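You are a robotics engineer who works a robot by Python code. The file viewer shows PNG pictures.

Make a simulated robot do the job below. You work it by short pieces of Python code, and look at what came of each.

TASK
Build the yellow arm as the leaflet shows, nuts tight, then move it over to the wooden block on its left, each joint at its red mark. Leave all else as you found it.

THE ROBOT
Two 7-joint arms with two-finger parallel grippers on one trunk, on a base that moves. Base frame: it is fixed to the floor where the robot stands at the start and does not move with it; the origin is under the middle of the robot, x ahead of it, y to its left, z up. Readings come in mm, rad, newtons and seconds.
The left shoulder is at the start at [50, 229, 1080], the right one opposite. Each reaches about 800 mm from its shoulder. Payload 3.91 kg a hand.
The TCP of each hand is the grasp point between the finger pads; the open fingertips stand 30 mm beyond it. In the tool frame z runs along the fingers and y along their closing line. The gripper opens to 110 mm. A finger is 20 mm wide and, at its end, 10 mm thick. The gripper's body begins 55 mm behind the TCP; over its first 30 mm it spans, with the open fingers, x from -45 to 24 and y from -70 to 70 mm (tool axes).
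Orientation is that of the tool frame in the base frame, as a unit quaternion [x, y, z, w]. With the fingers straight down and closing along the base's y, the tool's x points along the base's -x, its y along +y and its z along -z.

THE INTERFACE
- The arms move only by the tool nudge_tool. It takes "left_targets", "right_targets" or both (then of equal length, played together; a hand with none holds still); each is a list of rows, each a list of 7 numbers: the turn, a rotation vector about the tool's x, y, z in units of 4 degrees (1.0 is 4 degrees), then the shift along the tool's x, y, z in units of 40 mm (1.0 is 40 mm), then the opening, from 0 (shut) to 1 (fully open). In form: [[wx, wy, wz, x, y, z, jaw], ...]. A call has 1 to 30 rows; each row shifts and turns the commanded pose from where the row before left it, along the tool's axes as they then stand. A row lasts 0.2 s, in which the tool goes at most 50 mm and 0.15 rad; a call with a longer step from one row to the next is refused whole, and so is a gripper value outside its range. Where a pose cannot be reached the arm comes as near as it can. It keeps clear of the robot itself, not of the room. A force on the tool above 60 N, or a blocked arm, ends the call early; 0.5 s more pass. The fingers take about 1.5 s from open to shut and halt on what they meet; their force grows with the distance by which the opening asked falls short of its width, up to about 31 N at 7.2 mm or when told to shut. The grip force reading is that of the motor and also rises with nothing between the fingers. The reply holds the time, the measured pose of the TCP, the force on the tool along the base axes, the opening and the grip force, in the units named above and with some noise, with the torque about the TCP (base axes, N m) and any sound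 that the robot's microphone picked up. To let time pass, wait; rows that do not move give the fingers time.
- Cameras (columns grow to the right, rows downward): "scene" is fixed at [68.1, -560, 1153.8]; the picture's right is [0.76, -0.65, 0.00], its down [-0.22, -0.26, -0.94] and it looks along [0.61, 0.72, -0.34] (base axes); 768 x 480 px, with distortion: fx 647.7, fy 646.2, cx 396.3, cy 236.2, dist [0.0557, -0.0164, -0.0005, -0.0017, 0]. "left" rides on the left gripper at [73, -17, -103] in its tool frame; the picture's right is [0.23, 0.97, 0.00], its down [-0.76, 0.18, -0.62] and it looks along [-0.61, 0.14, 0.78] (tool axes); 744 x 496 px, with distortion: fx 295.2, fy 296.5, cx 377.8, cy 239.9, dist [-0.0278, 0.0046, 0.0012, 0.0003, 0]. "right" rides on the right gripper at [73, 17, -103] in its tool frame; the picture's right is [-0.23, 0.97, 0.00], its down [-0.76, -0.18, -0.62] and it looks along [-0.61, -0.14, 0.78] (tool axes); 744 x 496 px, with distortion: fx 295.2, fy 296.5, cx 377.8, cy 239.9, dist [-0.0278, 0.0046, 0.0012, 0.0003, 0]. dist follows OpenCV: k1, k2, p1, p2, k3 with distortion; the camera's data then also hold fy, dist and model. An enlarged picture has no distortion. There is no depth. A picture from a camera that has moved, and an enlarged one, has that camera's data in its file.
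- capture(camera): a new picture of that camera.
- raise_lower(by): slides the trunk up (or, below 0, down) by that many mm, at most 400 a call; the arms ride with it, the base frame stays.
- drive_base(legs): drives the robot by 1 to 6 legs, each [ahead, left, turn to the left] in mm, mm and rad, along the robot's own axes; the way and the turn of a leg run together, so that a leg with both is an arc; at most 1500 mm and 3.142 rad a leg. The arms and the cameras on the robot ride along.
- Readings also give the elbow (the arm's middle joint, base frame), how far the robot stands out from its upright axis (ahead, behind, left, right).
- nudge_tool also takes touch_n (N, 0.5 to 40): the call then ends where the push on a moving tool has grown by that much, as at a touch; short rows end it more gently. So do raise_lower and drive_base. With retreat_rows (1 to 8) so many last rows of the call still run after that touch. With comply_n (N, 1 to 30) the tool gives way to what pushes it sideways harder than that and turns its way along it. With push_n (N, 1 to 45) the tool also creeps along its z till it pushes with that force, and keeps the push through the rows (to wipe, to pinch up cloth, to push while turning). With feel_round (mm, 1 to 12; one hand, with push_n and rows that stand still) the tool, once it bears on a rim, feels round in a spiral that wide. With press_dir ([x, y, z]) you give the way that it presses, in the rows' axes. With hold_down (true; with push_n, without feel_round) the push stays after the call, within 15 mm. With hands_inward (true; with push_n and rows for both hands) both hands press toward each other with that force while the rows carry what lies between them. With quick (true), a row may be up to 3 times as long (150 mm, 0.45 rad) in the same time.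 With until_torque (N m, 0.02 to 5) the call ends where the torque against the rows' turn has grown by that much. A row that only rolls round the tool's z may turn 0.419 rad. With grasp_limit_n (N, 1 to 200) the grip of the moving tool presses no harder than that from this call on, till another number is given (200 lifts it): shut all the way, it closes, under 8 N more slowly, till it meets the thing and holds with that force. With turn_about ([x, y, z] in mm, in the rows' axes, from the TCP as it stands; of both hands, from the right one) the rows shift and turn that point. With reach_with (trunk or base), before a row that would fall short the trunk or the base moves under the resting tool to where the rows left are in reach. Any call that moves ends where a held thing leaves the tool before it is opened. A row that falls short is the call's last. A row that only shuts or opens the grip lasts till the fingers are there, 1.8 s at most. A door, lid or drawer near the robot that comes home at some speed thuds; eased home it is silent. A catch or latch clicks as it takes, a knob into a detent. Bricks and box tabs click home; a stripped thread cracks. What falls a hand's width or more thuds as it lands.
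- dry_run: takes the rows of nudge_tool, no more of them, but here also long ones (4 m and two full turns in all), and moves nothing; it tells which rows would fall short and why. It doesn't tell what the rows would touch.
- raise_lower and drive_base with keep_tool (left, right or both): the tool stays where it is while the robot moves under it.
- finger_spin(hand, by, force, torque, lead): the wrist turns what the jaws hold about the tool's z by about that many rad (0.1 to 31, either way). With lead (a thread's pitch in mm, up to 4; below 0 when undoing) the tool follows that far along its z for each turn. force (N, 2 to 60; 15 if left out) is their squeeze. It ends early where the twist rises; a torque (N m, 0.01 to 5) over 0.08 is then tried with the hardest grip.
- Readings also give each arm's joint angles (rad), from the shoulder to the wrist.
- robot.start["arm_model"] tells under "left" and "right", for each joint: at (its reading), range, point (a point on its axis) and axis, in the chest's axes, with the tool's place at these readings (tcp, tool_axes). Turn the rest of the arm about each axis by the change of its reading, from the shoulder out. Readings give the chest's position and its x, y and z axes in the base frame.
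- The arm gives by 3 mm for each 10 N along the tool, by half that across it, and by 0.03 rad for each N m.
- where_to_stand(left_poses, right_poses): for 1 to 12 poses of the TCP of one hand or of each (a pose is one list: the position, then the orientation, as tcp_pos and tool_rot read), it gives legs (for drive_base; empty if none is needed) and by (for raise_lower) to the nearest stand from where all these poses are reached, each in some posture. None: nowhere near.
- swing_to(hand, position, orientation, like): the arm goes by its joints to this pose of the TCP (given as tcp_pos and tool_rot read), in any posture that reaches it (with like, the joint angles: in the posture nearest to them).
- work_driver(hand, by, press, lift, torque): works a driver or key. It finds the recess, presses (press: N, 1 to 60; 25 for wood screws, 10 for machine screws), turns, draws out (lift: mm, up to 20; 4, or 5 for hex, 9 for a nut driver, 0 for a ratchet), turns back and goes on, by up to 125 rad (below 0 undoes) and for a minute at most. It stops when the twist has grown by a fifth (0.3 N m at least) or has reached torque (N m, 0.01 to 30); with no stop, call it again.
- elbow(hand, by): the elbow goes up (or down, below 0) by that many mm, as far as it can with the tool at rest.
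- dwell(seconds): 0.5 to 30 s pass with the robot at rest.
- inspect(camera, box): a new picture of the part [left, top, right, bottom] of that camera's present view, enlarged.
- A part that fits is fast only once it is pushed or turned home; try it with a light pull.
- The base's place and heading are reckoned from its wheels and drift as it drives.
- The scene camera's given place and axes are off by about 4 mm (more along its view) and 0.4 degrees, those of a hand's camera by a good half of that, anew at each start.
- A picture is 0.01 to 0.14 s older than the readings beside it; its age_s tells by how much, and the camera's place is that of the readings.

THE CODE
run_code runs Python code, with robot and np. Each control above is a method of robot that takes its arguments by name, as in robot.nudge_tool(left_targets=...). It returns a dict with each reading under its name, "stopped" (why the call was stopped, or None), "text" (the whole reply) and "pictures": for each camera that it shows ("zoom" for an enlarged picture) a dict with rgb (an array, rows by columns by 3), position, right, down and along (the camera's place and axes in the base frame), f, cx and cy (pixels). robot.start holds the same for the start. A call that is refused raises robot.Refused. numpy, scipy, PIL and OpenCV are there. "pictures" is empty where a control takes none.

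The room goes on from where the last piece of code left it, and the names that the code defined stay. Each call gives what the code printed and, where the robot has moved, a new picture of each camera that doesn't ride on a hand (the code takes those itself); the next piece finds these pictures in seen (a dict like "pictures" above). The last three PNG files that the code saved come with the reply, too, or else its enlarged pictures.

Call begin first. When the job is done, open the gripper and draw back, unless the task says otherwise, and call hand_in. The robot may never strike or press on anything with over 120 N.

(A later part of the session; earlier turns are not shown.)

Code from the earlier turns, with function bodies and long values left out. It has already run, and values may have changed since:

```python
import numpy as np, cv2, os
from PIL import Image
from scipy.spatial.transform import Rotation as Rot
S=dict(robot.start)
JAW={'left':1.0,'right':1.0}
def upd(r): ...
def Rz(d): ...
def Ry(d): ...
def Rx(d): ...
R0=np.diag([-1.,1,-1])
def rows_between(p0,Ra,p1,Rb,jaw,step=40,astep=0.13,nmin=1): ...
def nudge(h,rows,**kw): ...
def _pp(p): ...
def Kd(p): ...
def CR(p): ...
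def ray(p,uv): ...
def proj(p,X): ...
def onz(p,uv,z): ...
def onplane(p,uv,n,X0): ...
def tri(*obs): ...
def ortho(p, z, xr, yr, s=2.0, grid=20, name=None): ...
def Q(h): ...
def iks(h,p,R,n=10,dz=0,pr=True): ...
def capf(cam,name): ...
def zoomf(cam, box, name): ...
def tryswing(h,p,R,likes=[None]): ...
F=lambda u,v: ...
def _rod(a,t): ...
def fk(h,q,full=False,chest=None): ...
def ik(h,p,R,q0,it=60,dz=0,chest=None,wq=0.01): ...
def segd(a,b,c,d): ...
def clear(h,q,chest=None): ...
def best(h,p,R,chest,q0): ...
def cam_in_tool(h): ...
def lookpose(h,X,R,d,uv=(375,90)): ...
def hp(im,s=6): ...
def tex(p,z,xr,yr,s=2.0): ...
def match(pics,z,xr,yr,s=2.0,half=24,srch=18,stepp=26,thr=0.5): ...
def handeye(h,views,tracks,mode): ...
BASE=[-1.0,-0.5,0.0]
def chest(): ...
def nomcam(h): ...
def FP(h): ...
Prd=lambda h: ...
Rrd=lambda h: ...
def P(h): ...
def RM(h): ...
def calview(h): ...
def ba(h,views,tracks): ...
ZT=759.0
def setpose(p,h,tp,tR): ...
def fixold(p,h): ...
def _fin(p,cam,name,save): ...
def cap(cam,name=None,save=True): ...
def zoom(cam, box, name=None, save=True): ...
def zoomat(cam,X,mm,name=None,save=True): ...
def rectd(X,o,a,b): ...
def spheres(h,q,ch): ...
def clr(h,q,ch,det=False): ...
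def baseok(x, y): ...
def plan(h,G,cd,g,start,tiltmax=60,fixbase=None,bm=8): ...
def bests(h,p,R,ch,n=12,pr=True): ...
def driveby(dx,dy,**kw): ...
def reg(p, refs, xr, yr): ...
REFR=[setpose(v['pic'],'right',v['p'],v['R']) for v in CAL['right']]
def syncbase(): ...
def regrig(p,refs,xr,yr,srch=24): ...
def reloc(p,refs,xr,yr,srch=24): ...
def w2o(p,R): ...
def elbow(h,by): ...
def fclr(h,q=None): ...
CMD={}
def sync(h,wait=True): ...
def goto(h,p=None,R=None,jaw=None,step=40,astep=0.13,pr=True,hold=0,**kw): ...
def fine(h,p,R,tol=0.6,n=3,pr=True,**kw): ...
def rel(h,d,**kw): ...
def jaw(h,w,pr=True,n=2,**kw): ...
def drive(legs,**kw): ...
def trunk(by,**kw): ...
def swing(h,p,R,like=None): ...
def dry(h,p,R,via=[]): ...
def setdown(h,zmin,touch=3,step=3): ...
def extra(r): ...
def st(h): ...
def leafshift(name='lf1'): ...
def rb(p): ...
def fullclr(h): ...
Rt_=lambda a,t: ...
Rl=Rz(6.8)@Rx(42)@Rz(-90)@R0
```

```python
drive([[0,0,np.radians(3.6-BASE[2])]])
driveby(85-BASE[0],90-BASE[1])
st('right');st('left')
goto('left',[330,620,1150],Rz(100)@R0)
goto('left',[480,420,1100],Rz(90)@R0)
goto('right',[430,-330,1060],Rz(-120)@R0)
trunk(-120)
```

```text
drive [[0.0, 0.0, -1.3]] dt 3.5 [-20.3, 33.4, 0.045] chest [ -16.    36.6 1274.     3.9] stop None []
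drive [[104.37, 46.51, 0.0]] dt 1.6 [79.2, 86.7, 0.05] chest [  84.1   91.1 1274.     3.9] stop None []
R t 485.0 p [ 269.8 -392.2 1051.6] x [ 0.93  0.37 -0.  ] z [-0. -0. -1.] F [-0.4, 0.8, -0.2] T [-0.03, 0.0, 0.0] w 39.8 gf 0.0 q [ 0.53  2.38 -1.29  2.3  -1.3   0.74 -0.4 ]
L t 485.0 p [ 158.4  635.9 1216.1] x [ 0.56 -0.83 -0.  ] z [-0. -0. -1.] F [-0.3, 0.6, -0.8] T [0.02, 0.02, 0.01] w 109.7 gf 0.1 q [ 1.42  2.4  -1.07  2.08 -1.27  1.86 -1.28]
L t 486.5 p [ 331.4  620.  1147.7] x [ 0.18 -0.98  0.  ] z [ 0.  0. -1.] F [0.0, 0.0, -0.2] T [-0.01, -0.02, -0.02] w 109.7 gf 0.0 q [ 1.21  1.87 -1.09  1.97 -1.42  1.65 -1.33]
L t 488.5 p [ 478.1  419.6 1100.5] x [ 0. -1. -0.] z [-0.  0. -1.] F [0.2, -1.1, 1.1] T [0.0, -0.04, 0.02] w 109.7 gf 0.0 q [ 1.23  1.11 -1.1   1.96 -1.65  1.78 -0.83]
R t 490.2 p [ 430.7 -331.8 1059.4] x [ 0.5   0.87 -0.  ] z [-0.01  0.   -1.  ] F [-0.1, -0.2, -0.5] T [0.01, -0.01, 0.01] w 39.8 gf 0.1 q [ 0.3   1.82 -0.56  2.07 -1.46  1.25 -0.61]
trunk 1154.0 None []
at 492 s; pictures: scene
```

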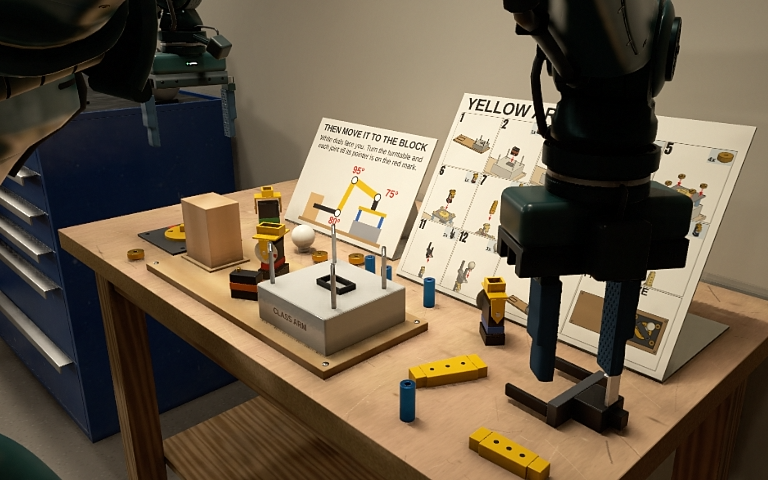

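```python
goto('right',[430,-330,1080],Rz(-120)@R0)
tryswing('right',[480,-150,1080],Rz(-120)@R0,[[1.9,0.8,-1.8,1.8,-1.35,1.55,-0.3]])
print(S['right_elbow'])
elbow('left',80)
```

```text
R t 494.1 p [ 429.4 -330.4 1080.3] x [ 0.5   0.87 -0.  ] z [-0. -0. -1.] F [0.2, 0.2, 0.0] T [-0.03, -0.02, 0.02] w 39.8 gf 0.1 q [ 0.4   1.95 -0.25  2.01 -1.19  1.57 -0.67]
R t 497.8 p [ 479.2 -149.  1079. ] x [0.5  0.87 0.  ] z [ 0.  0. -1.] F [-0.2, -0.2, 0.0] T [-0.01, -0.03, -0.02] w 39.8 gf 0.0 q [ 2.02  1.11 -1.7   2.06 -1.27  1.71 -0.02]
[299.6, -407.7, 1222.8]
L t 499.4 p [477.6 419.  983.3] x [ 0. -1.  0.] z [ 0. -0. -1.] F [-0.5, 0.6, -0.8] T [-0.01, 0.01, 0.02] w 109.7 gf 0.1 q [ 1.87  1.14 -1.87  1.96 -1.46  1.5  -0.84]
   elbow [250.7, 593.6, 1191.7]
at 499 s; pictures: scene
```

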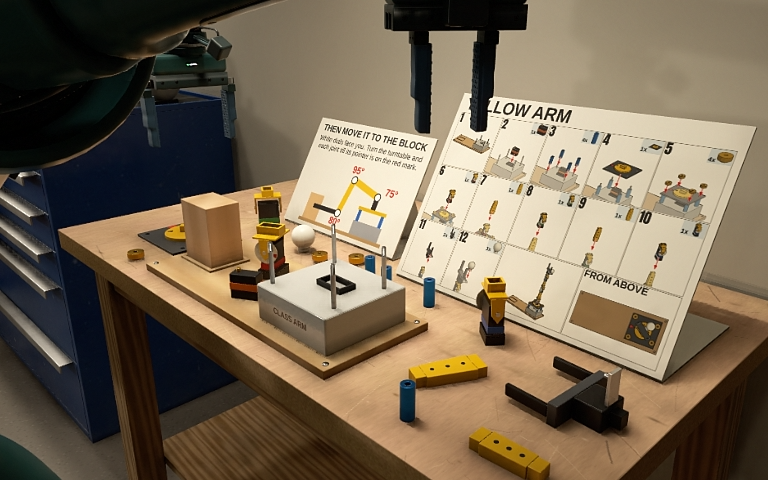

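```python
goto('right',[500,-190,1020],Rz(-100)@R0);sync('right')
z=zoom('right',[190,0,560,246],'a',save=False)
reloc(z,[REFR[6],REFR[13],REFR[7]],(390,680),(-340,-30),srch=40);CMD.clear()
X=[500,55,850]
for nm,R,d in [('b1',Rz(-90)@R0,230),('b2',Rx(15)@Ry(-10)@Rz(0)@R0,240),('b3',Ry(-10)@Rz(-180)@R0,240)]:
    p=lookpose('right',X,R,d,(375,100));p[2]=max(p[2],950)
    goto('right',p,R,jaw=1.0);sync('right');zoomat('right',X,240,nm)
```

```text
R t 501.2 p [ 499.  -189.7 1019.2] x [ 0.18  0.98 -0.01] z [-0.   -0.01 -1.  ] F [0.3, 0.1, 0.5] T [0.0, 0.03, 0.01] w 39.8 gf 0.1 q [ 1.9   1.2  -1.77  2.02 -1.42  1.62 -0.51]
reg n 201 135 cam shift [ -4.59 -11.96] rot -0.72 dz -0.7
BASE [82.18 84.78  3.17] WC [ 0.38  1.66 -0.92]
R t 503.5 p [493.4  33.8 968.8] x [-0.  1. -0.] z [-0. -0. -1.] F [-0.6, 0.4, 0.2] T [0.01, 0.0, -0.02] w 110.1 gf 0.1 q [ 1.75  0.5  -1.76  1.89 -1.45  1.42 -0.15]
R t 507.0 p [497.7  16.4 978.9] x [-0.98  0.04 -0.17] z [ 0.17  0.26 -0.95] F [-0.6, 0.3, -0.8] T [0.0, 0.0, -0.01] w 110.1 gf 0.0 q [ 1.72  0.75 -1.72  2.1  -1.64  1.19 -1.69]
R t 512.8 p [459.7  58.7 976.3] x [ 0.98 -0.    0.17] z [ 0.17 -0.01 -0.98] F [0.4, -0.8, 0.5] T [-0.02, 0.02, 0.02] w 110.1 gf 0.0 q [ 1.61  0.45 -1.57  2.07 -1.71  1.59  1.68]
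at 513 s; pictures: scene, b1.png, b2.png, b3.png
```

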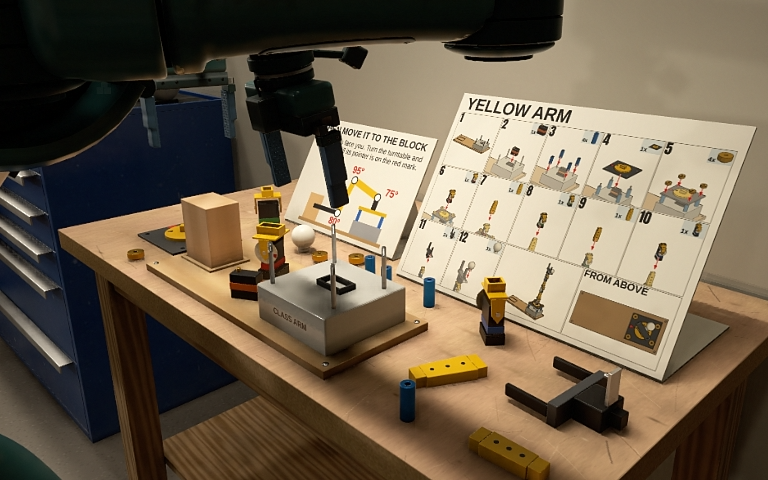

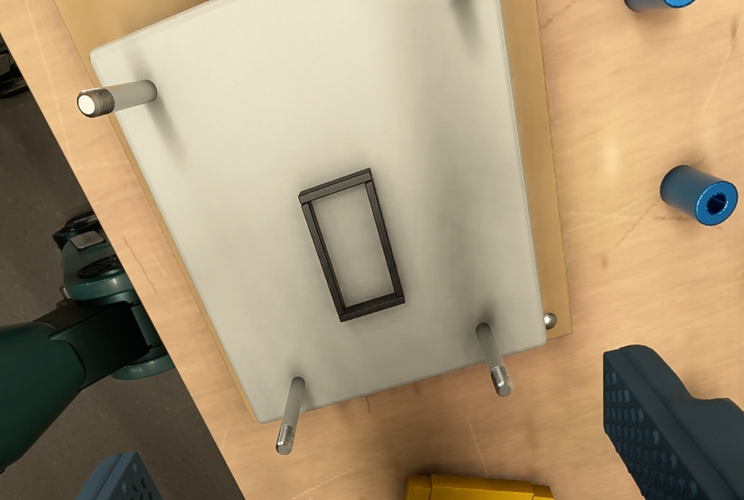

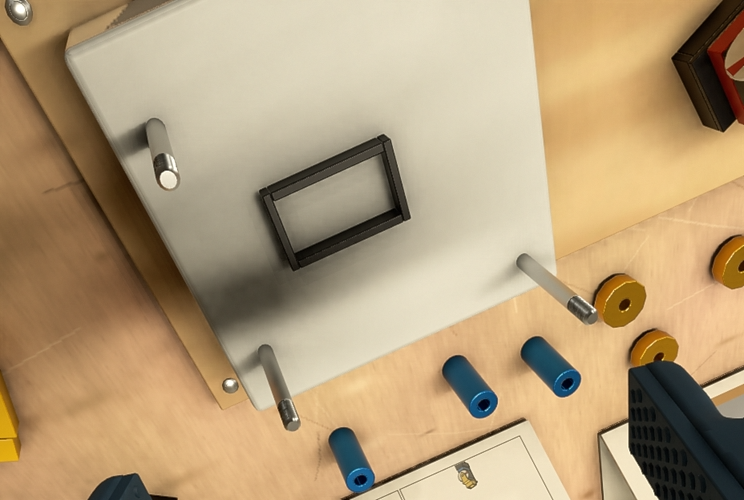

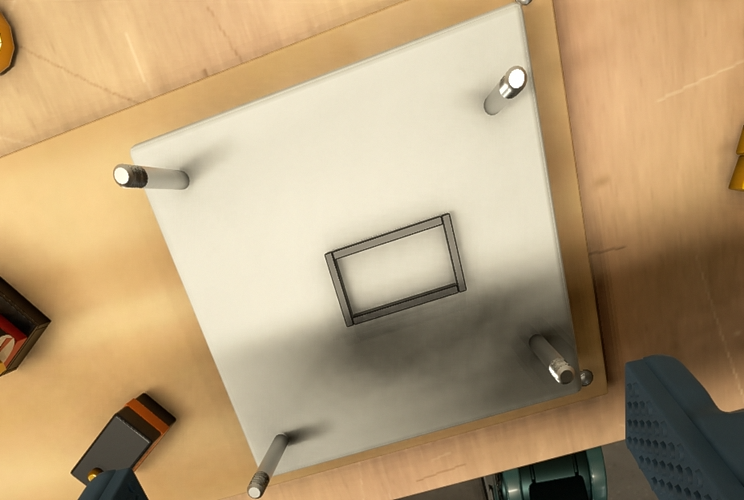

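```python
STUD={}
for k,o in {'FL':[('b1',(87,104)),('b3',(255,492.5))],'FR':[('b1',(283.5,449)),('b2',(168,180)),('b3',(565.5,377))],'BR':[('b1',(504.5,391)),('b2',(292.5,424.5)),('b3',(517,78))],'BL':[('b2',(591,318)),('b3',(121,176))]}.items():
    STUD[k],e=tri(*o);print(k,STUD[k],e)
print('stud foot BL',tri(('b2',(524,262)),('b3',(182,180))),'FR',tri(('b2',(156,127)),('b3',(538,343)),('b1',(298,383))))
print('sock corner',tri(('b1',(341,321)),('b2',(259,191)),('b3',(466,291))),tri(('b1',(371,173)),('b2',(410,218)),('b3',(324,254))))
ims=[ortho(k,825,(475,520),(15,75),7,5) for k in ['b1','b2','b3']]
Image.fromarray(np.hstack(ims)).save('a.png')
```

```text
FL [436.87 111.21 876.68] [0.3 0.3]
FR [454.73   2.53 878.2 ] [0.44 0.21 0.62]
BR [534.21   7.65 878.26] [0.1  0.64 0.66]
BL [536.91 118.05 878.18] [0.17 0.17]
stud foot BL (array([536.4 , 117.03, 825.87]), array([0.65, 0.65])) FR (array([454.42,   2.34, 822.88]), array([0.78, 1.1 , 0.5 ]))
sock corner (array([479.56,  25.85, 827.14]), array([0.58, 0.53, 0.35])) (array([503.04,  73.39, 830.98]), array([0.42, 0.51, 0.12]))
at 513 s; pictures: a.png
```

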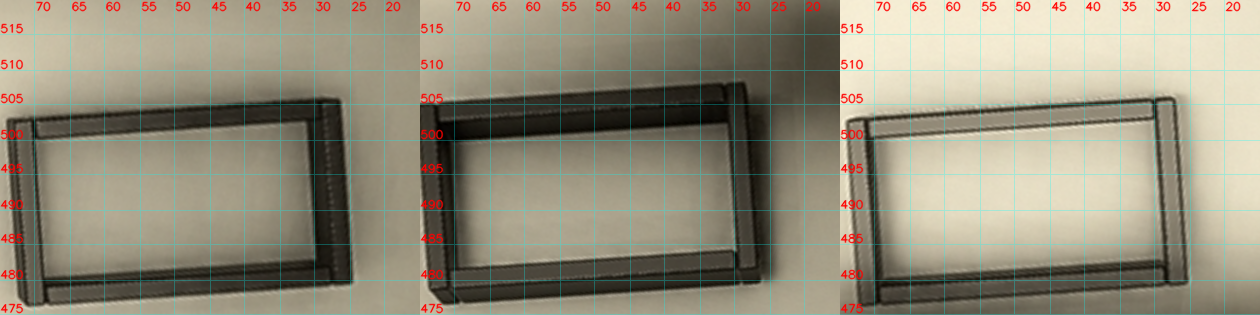

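```python
def multi(names,z,c,hw,s=7,g=5,name='a'):
    ims=[ortho(k,z,(c[0]-hw[0],c[0]+hw[0]),(c[1]-hw[1],c[1]+hw[1]),s,g) for k in names]
    Image.fromarray(np.hstack(ims)).save(name+'.png')
multi(['b1','b2','b3'],829,(491,50),(20,30),8)
Rs=Rz(-56.5)@R0
goto('right',[445,192,940],Rs,jaw=40/110);sync('right')
zoomat('right',[445,192,800],90,'s1',save=False)
goto('right',[445,192,880],Rs);sync('right')
zoomat('right',[445,192,800],90,'s2',save=False)
multi(['s1','s2'],806,(445,192),(30,30),8,name='b')
```

```text
R t 517.0 p [443.7 191.3 935.6] x [-0.55  0.83  0.  ] z [-0.01 -0.   -1.  ] F [0.0, 0.0, -0.5] T [-0.02, 0.0, -0.01] w 39.5 gf 0.1 q [ 1.55  0.01 -1.64  1.62 -1.59  1.51 -0.49]
R t 518.3 p [445.5 191.7 880.5] x [-0.55  0.83 -0.  ] z [ 0.01 -0.   -1.  ] F [0.6, -0.2, -0.1] T [0.0, 0.01, 0.02] w 39.5 gf 0.1 q [ 1.46  0.   -1.72  1.59 -1.69  1.42 -0.49]
at 519 s; pictures: scene, a.png, b.png
```

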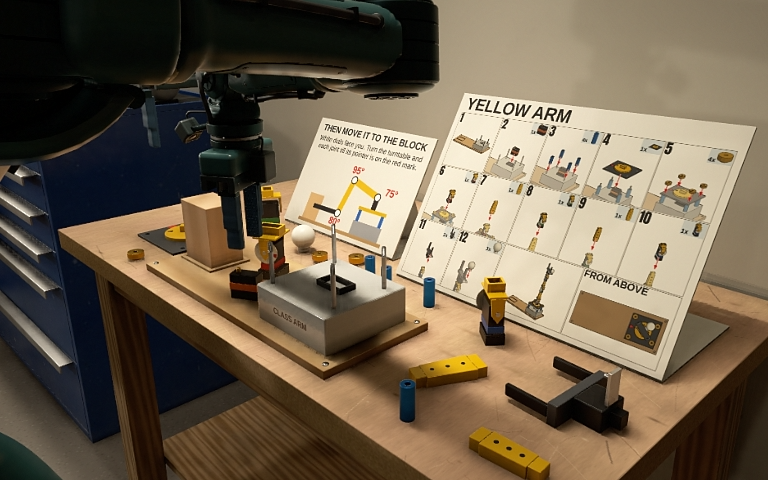

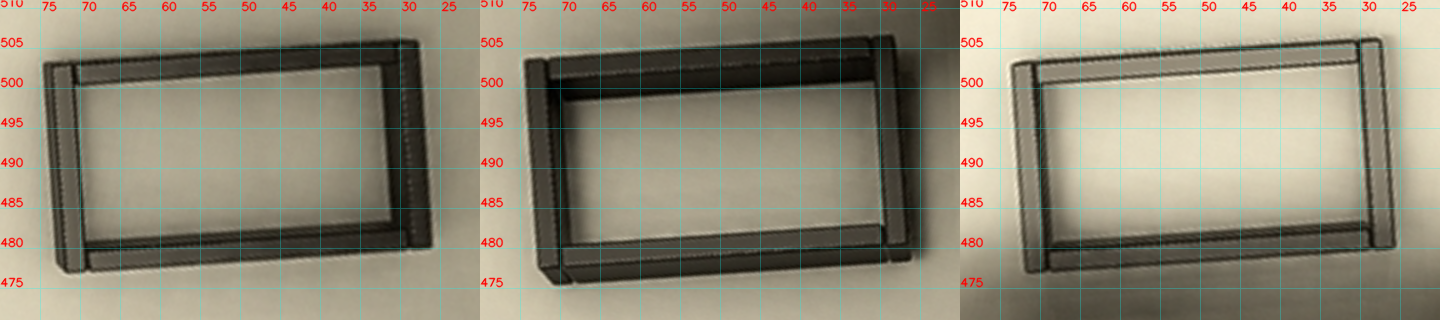

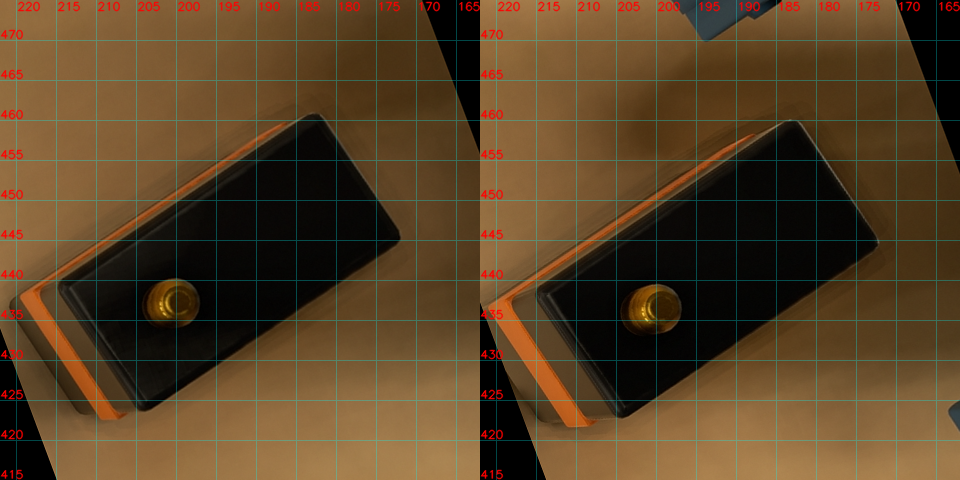

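```python
fine('right',[442,193.5,845],Rs)
goto('right',[442,193.5,825],Rs,step=5,touch_n=4,hold=1)
jaw('right',0,grasp_limit_n=30)
rel('right',[0,0,60],step=15);rel('right',[0,0,60],step=30)
Ri=Rz(3.8-90)@R0
goto('right',[491.7,49.9,945],Ri,step=30)
# servo bottom is about 55 mm under the TCP
fine('right',[491.7,49.9,888],Ri,step=15)
zoomat('right',[491.7,49.9,840],100,'a')
zoomat('scene',[491.7,49.9,840],120,'b');
```

```text
R t 521.2 p [442.1 194.8 844.9] x [-0.55  0.83 -0.  ] z [ 0. -0. -1.] F [0.5, -0.8, 0.0] T [0.02, 0.02, 0.0] w 39.5 gf 0.1 q [ 1.4  -0.02 -1.77  1.55 -1.74  1.37 -0.5 ]
R t 522.4 p [441.1 194.7 825.2] x [-0.55  0.83 -0.  ] z [ 0. -0. -1.] F [-0.5, 0.6, 0.3] T [-0.01, 0.02, 0.01] w 39.5 gf 0.2 q [ 1.37 -0.03 -1.8   1.52 -1.77  1.34 -0.51]
R t 523.4 p [441.1 194.7 825.2] x [-0.55  0.83 -0.  ] z [ 0. -0. -1.] F [0.0, 1.1, 0.7] T [-0.02, 0.0, 0.05] w 19.0 gf 31.0 q [ 1.37 -0.03 -1.8   1.52 -1.77  1.34 -0.51]
R t 524.7 p [442.4 194.2 885.6] x [-0.55  0.83 -0.  ] z [ 0. -0. -1.] F [0.0, -1.0, -0.1] T [0.01, -0.01, 0.01] w 19.0 gf 31.7 q [ 1.47 -0.01 -1.72  1.59 -1.68  1.43 -0.49]
R t 525.5 p [442.2 193.4 946.5] x [-0.55  0.83 -0.  ] z [ 0. -0. -1.] F [0.2, 0.3, -0.8] T [0.06, 0.04, 0.0] w 19.0 gf 30.7 q [ 1.57  0.01 -1.62  1.63 -1.58  1.52 -0.48]
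R t 527.2 p [492.3  50.2 944.6] x [-0.06  1.    0.  ] z [-0.  0. -1.] F [0.5, -0.5, -1.3] T [0.0, 0.0, -0.01] w 19.0 gf 31.1 q [ 1.56  0.46 -1.62  1.86 -1.59  1.52 -0.18]
R t 529.8 p [491.7  49.  887.2] x [-0.06  1.    0.  ] z [-0.  0. -1.] F [-0.2, -0.8, 0.0] T [0.0, -0.01, -0.01] w 19.0 gf 31.3 q [ 1.47  0.45 -1.7   1.83 -1.7   1.43 -0.19]
at 530 s; pictures: scene, a.png, b.png
```

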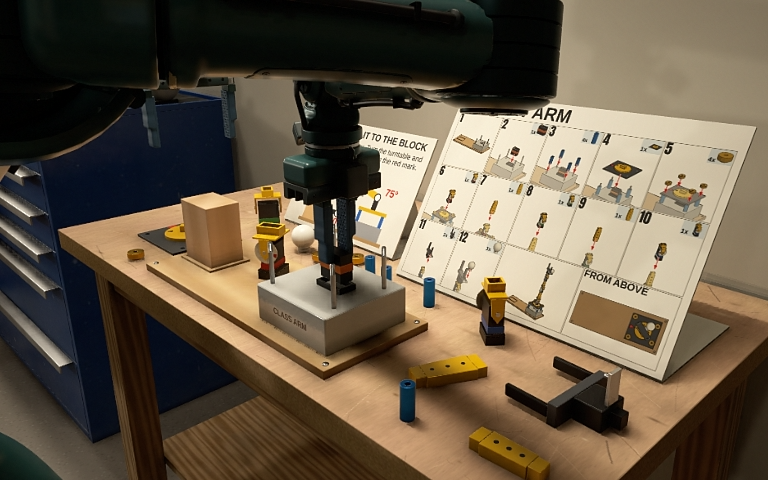

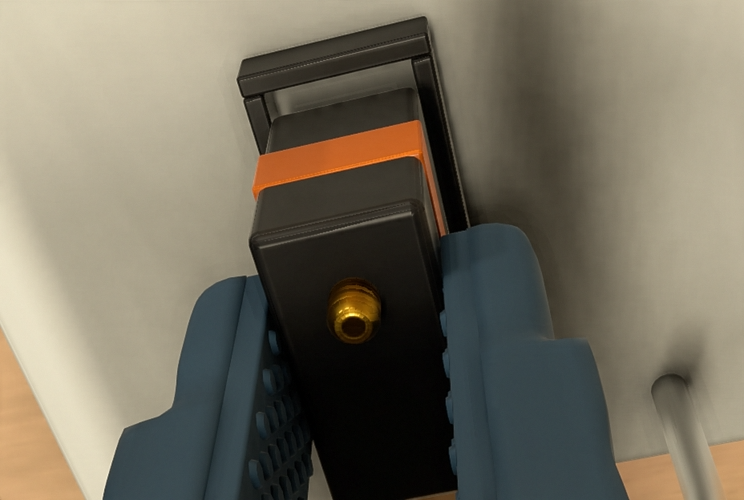

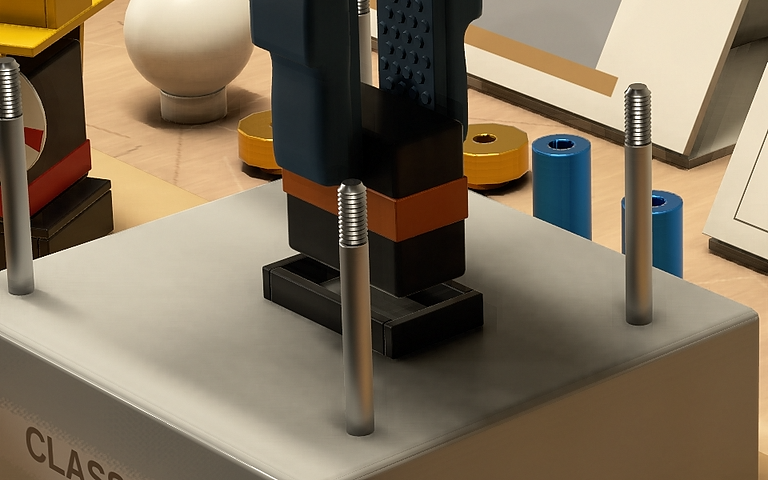

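```python
zb=P('right')[2]-55
print([onz('a',uv,zb).round(1) for uv in [(271,119),(413,88)]],[onz('a',uv,zb+36).round(1) for uv in [(249,241),(421,203)]])
print([onz('a',uv,829).round(1) for uv in [(263,95),(412,58)]],[onz('a',uv,829).round(1) for uv in [(237,77),(430,37)]])
```

```text
[array([480.8,  67.5, 832.2]), array([500. ,  68.5, 832.2])] [array([481.2,  67.4, 868.2]), array([500.4,  68.8, 868.2])]
[array([479.9,  69.7, 829. ]), array([500.3,  71.3, 829. ])] [array([477.1,  72.6, 829. ]), array([503. ,  73.6, 829. ])]
at 530 s; pictures: none, as the robot has not moved
```

```python
sync('right');rel('right',[-0.5,2.0,-1.5],hold=2)
zoomat('right',[491.7,60,835],70,'a')
```

```text
R t 531.0 p [491.8  50.2 886.1] x [-0.06  1.   -0.  ] z [-0. -0. -1.] F [0.6, -0.3, -1.2] T [-0.02, 0.02, 0.01] w 19.0 gf 31.0 q [ 1.46  0.45 -1.7   1.83 -1.71  1.43 -0.18]
at 531 s; pictures: scene, a.png
```

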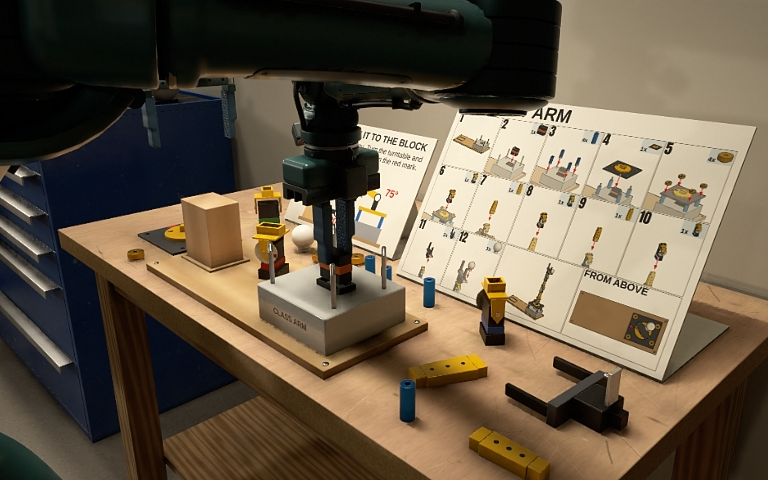

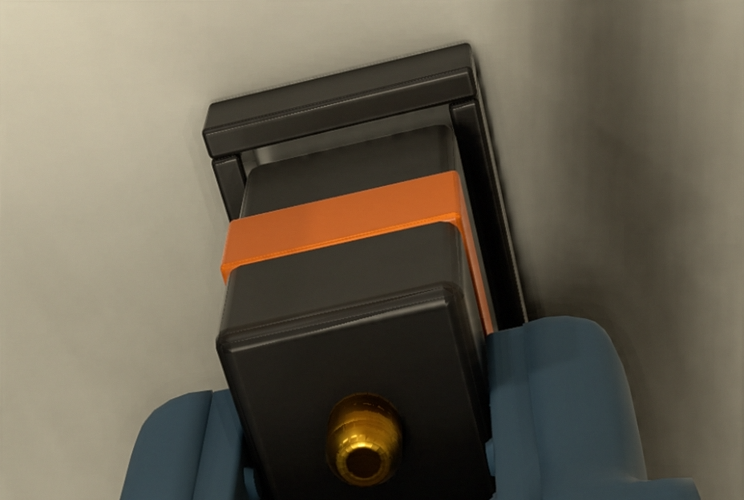

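```python
zb=P('right')[2]-55
a=np.mean([onz('a',uv,zb) for uv in [(248,168),(452,124)]],0);b=np.mean([onz('a',uv,829) for uv in [(239,153),(450,103)]],0)
d=b-a-[0,0.6,0];d[2]=0;print(a,b,d)
rel('right',d,hold=1)
rel('right',[0,0,-12],step=2,touch_n=5)
upd(robot.dwell(seconds=0.5));print(P('right'),S['right_mean force'])
```

```text
[490.68  69.19 831.1 ] [490.27  70.2  829.  ] [-0.41  0.41  0.  ]
R t 531.5 p [491.2  51.5 886.2] x [-0.06  1.    0.  ] z [-0.  0. -1.] F [-0.2, 0.5, -0.7] T [0.0, 0.03, 0.0] w 19.0 gf 31.0 q [ 1.46  0.45 -1.7   1.83 -1.71  1.43 -0.18]
R t 533.0 p [490.8  52.  886. ] x [-0.06  1.    0.  ] z [-0. -0. -1.] F [-0.4, -0.4, -0.1] T [0.01, 0.02, -0.03] w 19.0 gf 32.0 q [ 1.46  0.44 -1.7   1.82 -1.71  1.43 -0.18] STOP: touch
[490.84  52.42 885.98] [0.32, 0.64, 0.29]
at 533 s; pictures: scene
```

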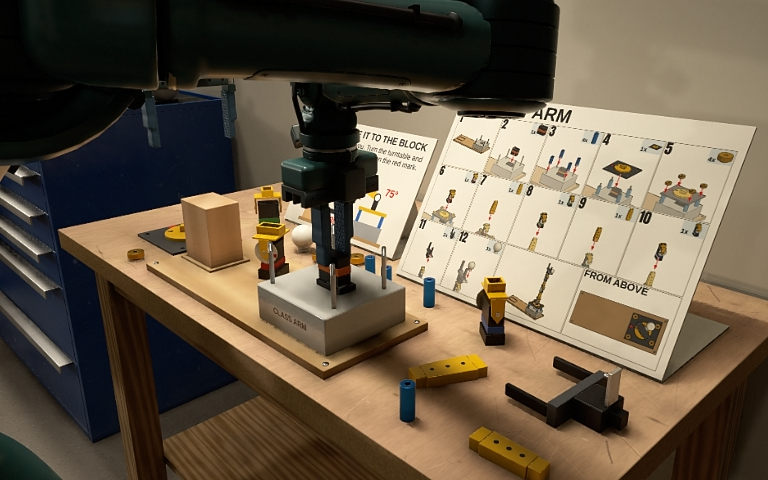

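```python
def feel(h,r=3,push=15,n=3,**kw):
    res=nudge(h,[[0,0,0,0,0,0,float(JAW[h])]]*n,push_n=push,feel_round=r,**kw);CMD[h]=FP(h);st(h);print('   mean',S.get(h+'_mean force'));return res
zoomat('right',[491.7,60,835],70,'b')
feel('right',3,15)
zoomat('right',[491.7,60,835],70,'a');
```

```text
R t 540.5 p [491.5  50.1 878.3] x [-0.06  1.    0.01] z [-0.01  0.01 -1.  ] F [-1.8, 0.4, -0.6] T [-0.01, 0.02, -0.02] w 19.0 gf 30.6 q [ 1.44  0.45 -1.7   1.82 -1.73  1.41 -0.19] STOP: stopped in row 3 (right hand): it sank and bears again, or is held from two sides; the commanded pose is now the measured one the right tool went since the first touch: [0.5, -2.2, -8.0] heard: snap
   mean [-1.03, 0.38, 7.17]
at 540 s; pictures: scene, b.png, a.png
```

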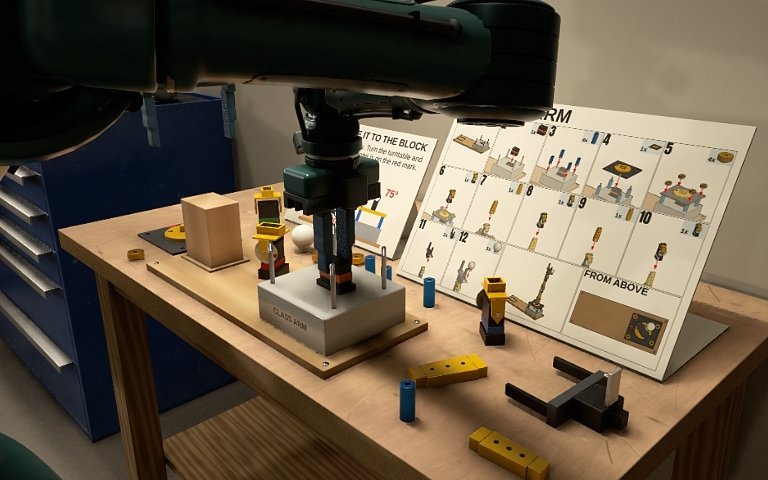

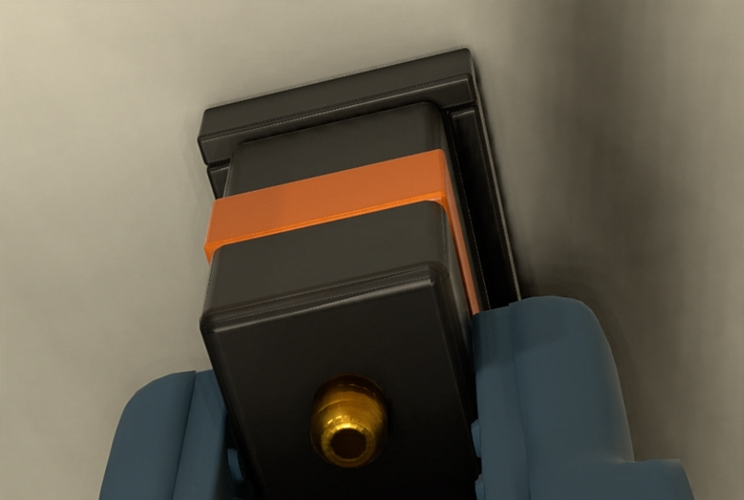

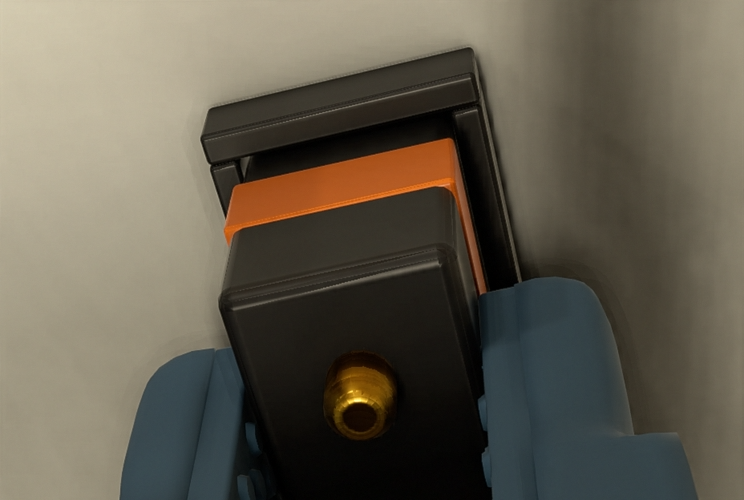

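```python
def pull(h,d=3,f=3):
    sync(h);p0=P(h);f0=np.array(S[h+'_mean force'])
    r=goto(h,p0+[0,0,d],step=0.75,touch_n=f,pr=False,hold=2);print('pull: stop',bool(r['stopped']),'moved',(P(h)-p0).round(1),'F',S[h+'_contact_force'],'from',f0,extra(r));return r
pull('right')
jaw('right',36)
rel('right',[0,0,60],step=15)
zoomat('scene',[491.7,49.9,840],120,'b');
```

```text
pull: stop True moved [-0.  -0.2 -1. ] F [-0.9, 0.4, 0.7] from [-2.43  1.48 -0.42] []
R t 543.0 p [491.9  49.4 877.3] x [-0.06  1.    0.01] z [-0.01  0.01 -1.  ] F [0.6, 0.2, 0.2] T [-0.01, -0.03, 0.0] w 35.8 gf 0.1 q [ 1.44  0.45 -1.7   1.82 -1.73  1.41 -0.19]
R t 544.4 p [492.1  49.8 937.4] x [-0.06  1.    0.01] z [-0.01  0.01 -1.  ] F [-0.8, -0.2, -0.2] T [0.0, 0.0, -0.02] w 35.8 gf 0.1 q [ 1.53  0.46 -1.62  1.85 -1.61  1.51 -0.18]
at 544 s; pictures: scene, b.png
```

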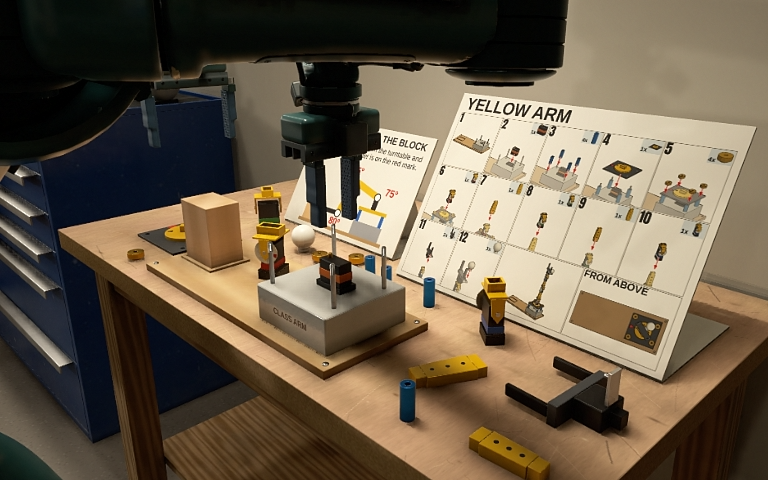

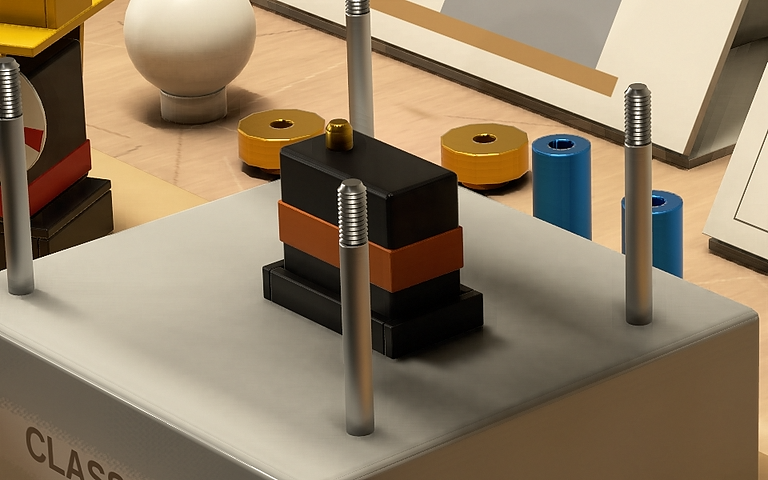

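```python
def ringfit(p,z,c,r,s=10,show=None):
    # centre of a circular edge of radius r near c, on plane z
    hw=r+8;im=ortho(p,z,(c[0]-hw,c[0]+hw),(c[1]-hw,c[1]+hw),s,0).astype(np.float32)
    g=cv2.GaussianBlur(im,(0,0),1.5);gx=cv2.Sobel(g,cv2.CV_32F,1,0);gy=cv2.Sobel(g,cv2.CV_32F,0,1)
    n=im.shape[0];best_=None
    th=np.linspace(0,2*np.pi,72,endpoint=False);cs,sn=np.cos(th),np.sin(th)
    acc=np.zeros((n,n),np.float32)
    for c_,s_ in zip(cs,sn):
        m=np.sqrt(np.sqrt(((gx*c_+gy*s_)**2).sum(2)))
        M=np.float32([[1,0,-c_*r*s],[0,1,-s_*r*s]]);acc+=cv2.warpAffine(m,M,(n,n))
    k=int(r*s)+2;a=acc[k:-k,k:-k];v,u=np.unravel_index(a.argmax(),a.shape);u+=k;v+=k
    X=np.array([c[0]+hw-(v+0.5)/s,c[1]+hw-(u+0.5)/s,z])
    im=im.astype(np.uint8).copy();cv2.circle(im,(int(u),int(v)),int(r*s),(255,0,0),1);cv2.circle(im,(int(u),int(v)),2,(255,0,0),-1)
    return X,im,a.max()/72
goto('right',[470,-60,940],Ri)
goto('right',[440,-152,900],Ri);sync('right');zoomat('right',[440,-152,797],70,'p1',save=False)
goto('right',[440,-152,880],Rz(-180)@R0);sync('right');zoomat('right',[440,-152,797],70,'p2',save=False)
ims=[]
for z in [797,799]:
    for k in ['p1','p2']:
        X,im,sc=ringfit(k,z,(440,-152),7);print(k,X,sc);ims.append(im)
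Image.fromarray(np.hstack(ims)).save('a.png')
```

```text
R t 545.4 p [472.6 -58.8 938.7] x [-0.07  1.    0.  ] z [ 0.01  0.   -1.  ] F [-0.5, -0.1, 0.1] T [0.0, 0.0, -0.02] w 35.8 gf 0.0 q [ 1.53  0.84 -1.62  2.1  -1.64  1.51 -0.32]
R t 546.6 p [ 441.2 -151.8  905.2] x [-0.07  1.    0.  ] z [ 0.  0. -1.] F [-0.5, 0.2, -0.7] T [-0.02, 0.03, 0.0] w 35.8 gf 0.0 q [ 1.5   1.18 -1.72  2.24 -1.73  1.42 -0.51]
R t 550.2 p [ 439.8 -152.2  880.7] x [ 1.   -0.01  0.  ] z [ 0. -0. -1.] F [0.2, 0.5, 0.4] T [-0.02, 0.0, -0.04] w 35.8 gf 0.1 q [ 1.4   1.17 -1.68  2.22 -1.79  1.4   1.14]
p1 [ 436.35 -148.85  797.  ] 8.230775
p2 [ 434.15 -145.55  797.  ] 7.7550287
p1 [ 436.55 -148.05  799.  ] 8.553433
p2 [ 434.95 -145.95  799.  ] 7.7920203
at 551 s; pictures: scene, a.png
```

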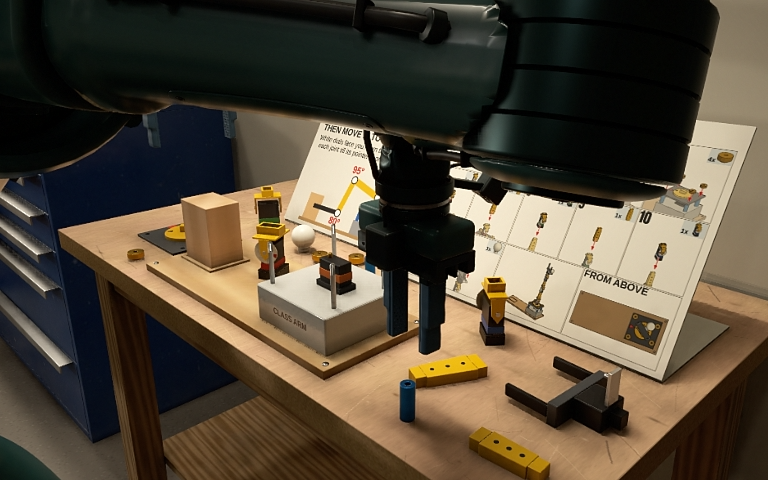

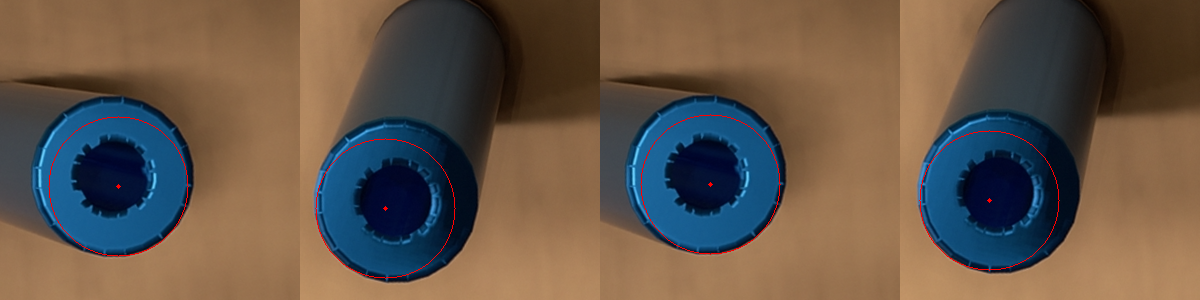

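```python
ims=[]
for z in [799,801]:
    for k in ['p1','p2']:
        X,im,sc=ringfit(k,z,(438,-148),7.9);print(k,X,sc);ims.append(im)
Image.fromarray(np.hstack(ims)).save('a.png')
```

```text
p1 [ 437.55 -147.65  799.  ] 13.325014
p2 [ 435.55 -146.95  799.  ] 13.30164
p1 [ 437.65 -146.95  801.  ] 13.904452
p2 [ 436.45 -147.15  801.  ] 13.247766
at 551 s; pictures: a.png
```

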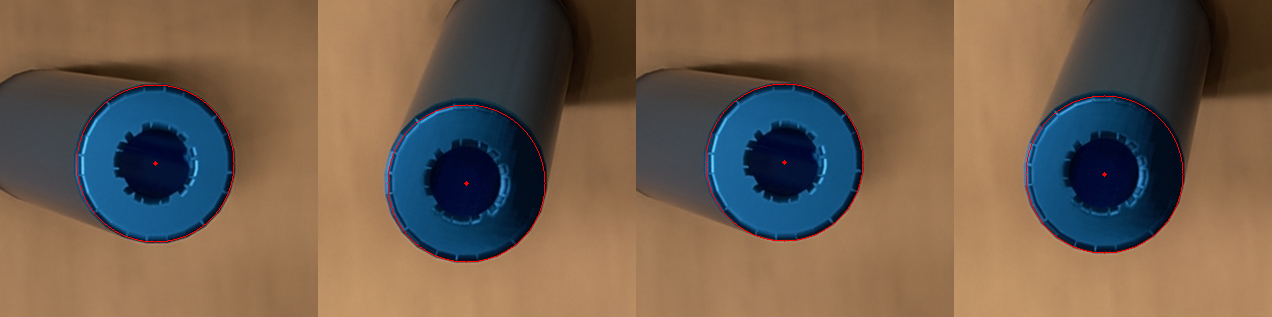

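```python
def pick(h,xy,zt,R,wopen,force=20,hover=35):
    jaw(h,wopen,pr=False,n=1)
    fine(h,[xy[0],xy[1],zt+hover],R,pr=False)
    goto(h,[xy[0],xy[1],zt],R,step=6,touch_n=4,hold=1,pr=False)
    if S['stopped']: st(h);raise RuntimeError('touched on the way down')
    jaw(h,0,grasp_limit_n=force,n=3);return P(h)[2]
def held_ring(h,dz,r,name=None):
    # ring on the held part, dz above the TCP: its offset from the TCP in base axes
    X0=P(h)+[0,0,dz];p=zoomat(h,X0,60);X,im,sc=ringfit(p,X0[2],X0,r);return X-X0,im
def see_ring(h,X0,r,mm=60):
    p=zoomat(h,X0,mm);X,im,sc=ringfit(p,X0[2],X0,r);return X,im
def show(ims,name='a'):
    H=max(i.shape[0] for i in ims);Image.fromarray(np.hstack([cv2.copyMakeBorder(i,0,H-i.shape[0],0,4,0) for i in ims])).save(name+'.png')
goto('right',[437.2,-147,860],Ri)
zg=pick('right',(437.2,-147),808,Ri,34)
rel('right',[0,0,60],step=15);sync('right')
off,im1=held_ring('right',801.5-zg,7.9);print('held offset',off)
goto('right',[440,-100,960],Ri)
s=STUD['FR'];fine('right',[s[0],s[1],878+(zg-ZT)+22],Ri)
X,im2=see_ring('right',[s[0],s[1],878],2.2);print(X)
show([im1,im2]);zoomat('right',[s[0],s[1],890],80,'b');
```

```text
R t 553.7 p [ 437.3 -147.3  859.1] x [-0.06  1.   -0.  ] z [ 0. -0. -1.] F [-0.4, 0.1, -0.2] T [-0.02, -0.01, 0.0] w 35.8 gf 0.0 q [ 1.42  1.14 -1.78  2.21 -1.84  1.33 -0.47]
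R t 560.3 p [ 435.7 -148.2  807.1] x [-0.07  1.    0.  ] z [-0.  0. -1.] F [0.0, -0.2, -1.3] T [0.01, 0.01, 0.02] w 14.3 gf 16.4 q [ 1.33  1.09 -1.86  2.13 -1.95  1.21 -0.46]
R t 561.7 p [ 436.4 -148.1  869.5] x [-0.07  1.    0.  ] z [ 0.  0. -1.] F [-0.3, -0.5, -1.5] T [-0.02, -0.02, -0.03] w 14.3 gf 16.5 q [ 1.44  1.15 -1.77  2.23 -1.81  1.35 -0.48]
held offset [0.25 0.85 0.  ]
R t 563.7 p [ 439.5 -101.   956.7] x [-0.07  1.    0.  ] z [ 0.  0. -1.] F [-0.1, 0.1, -0.5] T [-0.01, 0.0, 0.01] w 14.3 gf 17.1 q [ 1.59  1.02 -1.62  2.26 -1.58  1.54 -0.34]
R t 566.6 p [454.2   3.9 947.7] x [-0.07  1.    0.  ] z [ 0.  0. -1.] F [-0.1, -0.2, -0.3] T [-0.02, 0.01, 0.0] w 14.3 gf 16.7 q [ 1.58  0.64 -1.63  2.09 -1.59  1.52 -0.13]
[454.18   3.38 878.  ]
at 567 s; pictures: scene, a.png, b.png
```

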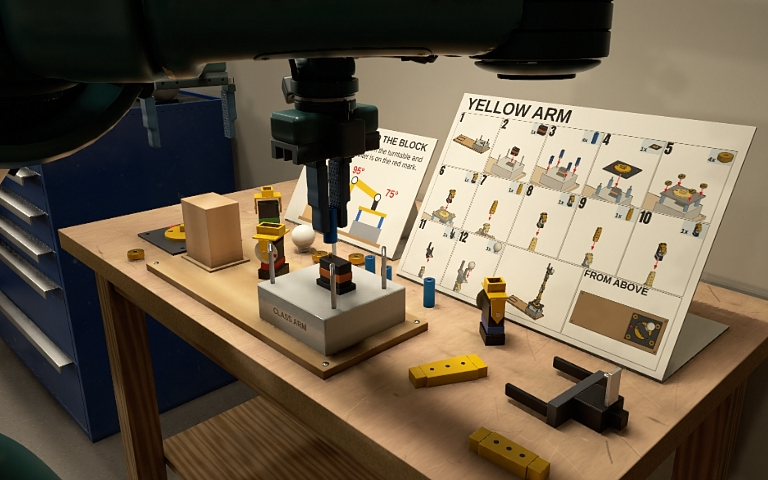

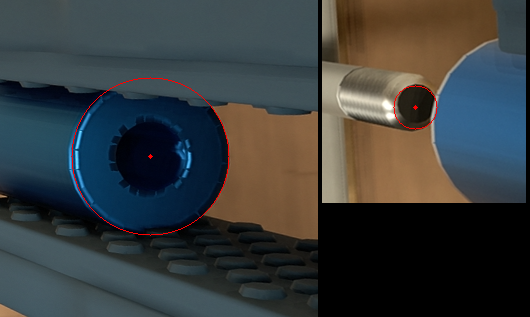

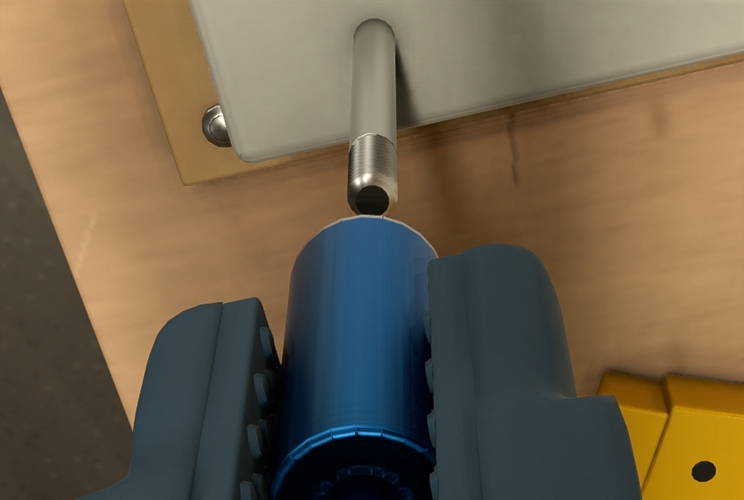

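```python
zb=zg-ZT
goto('right',[454.1,2.2,878+zb+4],Ri,step=10,hold=1)
goto('right',[454.1,2.2,878+zb-12],Ri,step=2,touch_n=3)
upd(robot.dwell(seconds=0.5));print('depth on stud',878+zb-P('right')[2],S['right_mean force'])
```

```text
R t 567.6 p [452.2   3.1 929.5] x [-0.07  1.    0.  ] z [ 0.  0. -1.] F [-0.7, -0.9, -0.1] T [-0.02, -0.01, 0.01] w 14.3 gf 17.5 q [ 1.54  0.64 -1.65  2.09 -1.64  1.49 -0.13]
R t 569.3 p [452.9   2.8 926.2] x [-0.07  1.    0.  ] z [ 0.  0. -1.] F [0.4, -0.5, 0.4] T [0.02, 0.03, 0.0] w 14.3 gf 17.2 q [ 1.56  0.63 -1.69  2.09 -1.64  1.47 -0.13] STOP: touch
depth on stud -0.12412320931696286 [0.1, 0.23, -0.19]
at 570 s; pictures: scene
```

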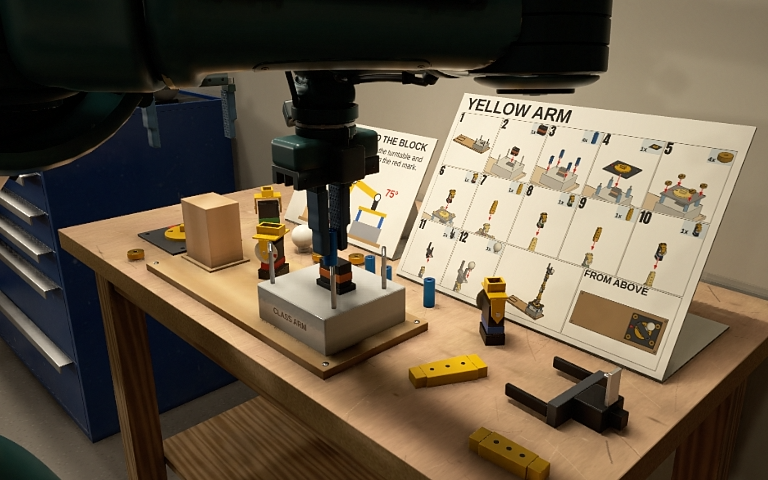

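```python
def approach(h,xy,z,R,dz=(12,7,3.5,0),pr=True,gain=0.9):
    # come down in steps, correcting sideways on the way so that the joints keep their direction
    c=np.zeros(3);Rc=R;L=[]
    for d in dz:
        t=np.array([xy[0],xy[1],z+d]);goto(h,t+c,Rc,step=15,hold=1,pr=False)
        a,b=FP(h);e=t-a;L.append(e.round(1).tolist())
        if S['stopped']: break
        if d!=dz[-1]:
            c+=gain*e;Rc=Rot.from_rotvec(0.7*Rot.from_matrix(R@b.T).as_rotvec()).as_matrix()@Rc
    if pr: print('approach errs',L,'rot',np.degrees(Rot.from_matrix(R@b.T).as_rotvec()).round(2))
rel('right',[0,0,25],step=10,pr=False);sync('right')
approach('right',(454.1,2.2),878+zb+2,Ri)
rel('right',[0,0,-14],step=2,touch_n=3)
upd(robot.dwell(seconds=0.5));print('depth on stud',878+zb-P('right')[2],S['right_mean force'])
```

```text
approach errs [[-1.1, 0.3, 0.6], [-0.1, -0.8, -1.3], [0.4, -0.7, -0.5], [1.0, 0.3, -0.4]] rot [ 0.16 -0.17 -0.08]
R t 576.3 p [454.    1.6 914.2] x [-0.06  1.   -0.  ] z [-0. -0. -1.] F [1.0, 0.0, 0.1] T [0.02, -0.02, 0.0] w 14.3 gf 16.5 q [ 1.53  0.63 -1.7   2.08 -1.67  1.46 -0.13]
depth on stud 11.863776911854757 [0.56, 0.11, -0.35]
at 577 s; pictures: scene
```

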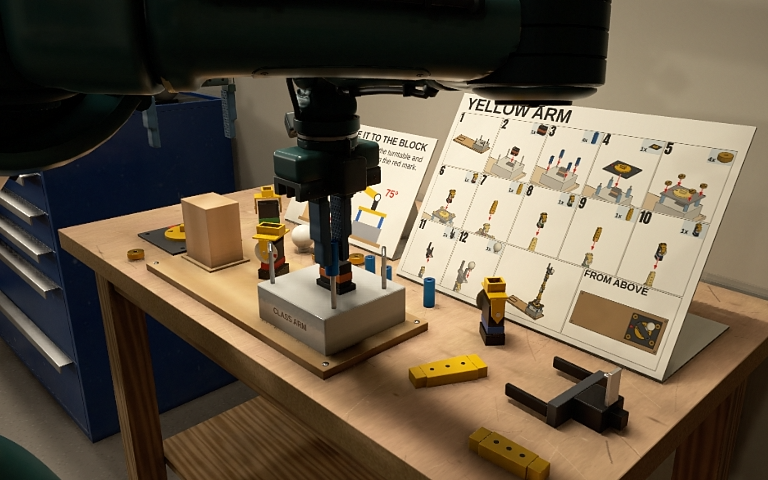

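```python
rel('right',[0,0,-50],step=5,touch_n=6)
upd(robot.dwell(seconds=0.5));print('bottom z',P('right')[2]-zb,S['right_mean force'])
```

```text
R t 577.8 p [453.9   1.4 910.2] x [-0.07  1.   -0.  ] z [-0.   -0.01 -1.  ] F [0.1, -1.1, 0.7] T [0.0, -0.02, -0.01] w 14.3 gf 16.7 q [ 1.53  0.63 -1.7   2.07 -1.67  1.46 -0.13] STOP: touch
bottom z 862.1309646623798 [0.37, -0.02, 0.41]
at 578 s; pictures: scene
```

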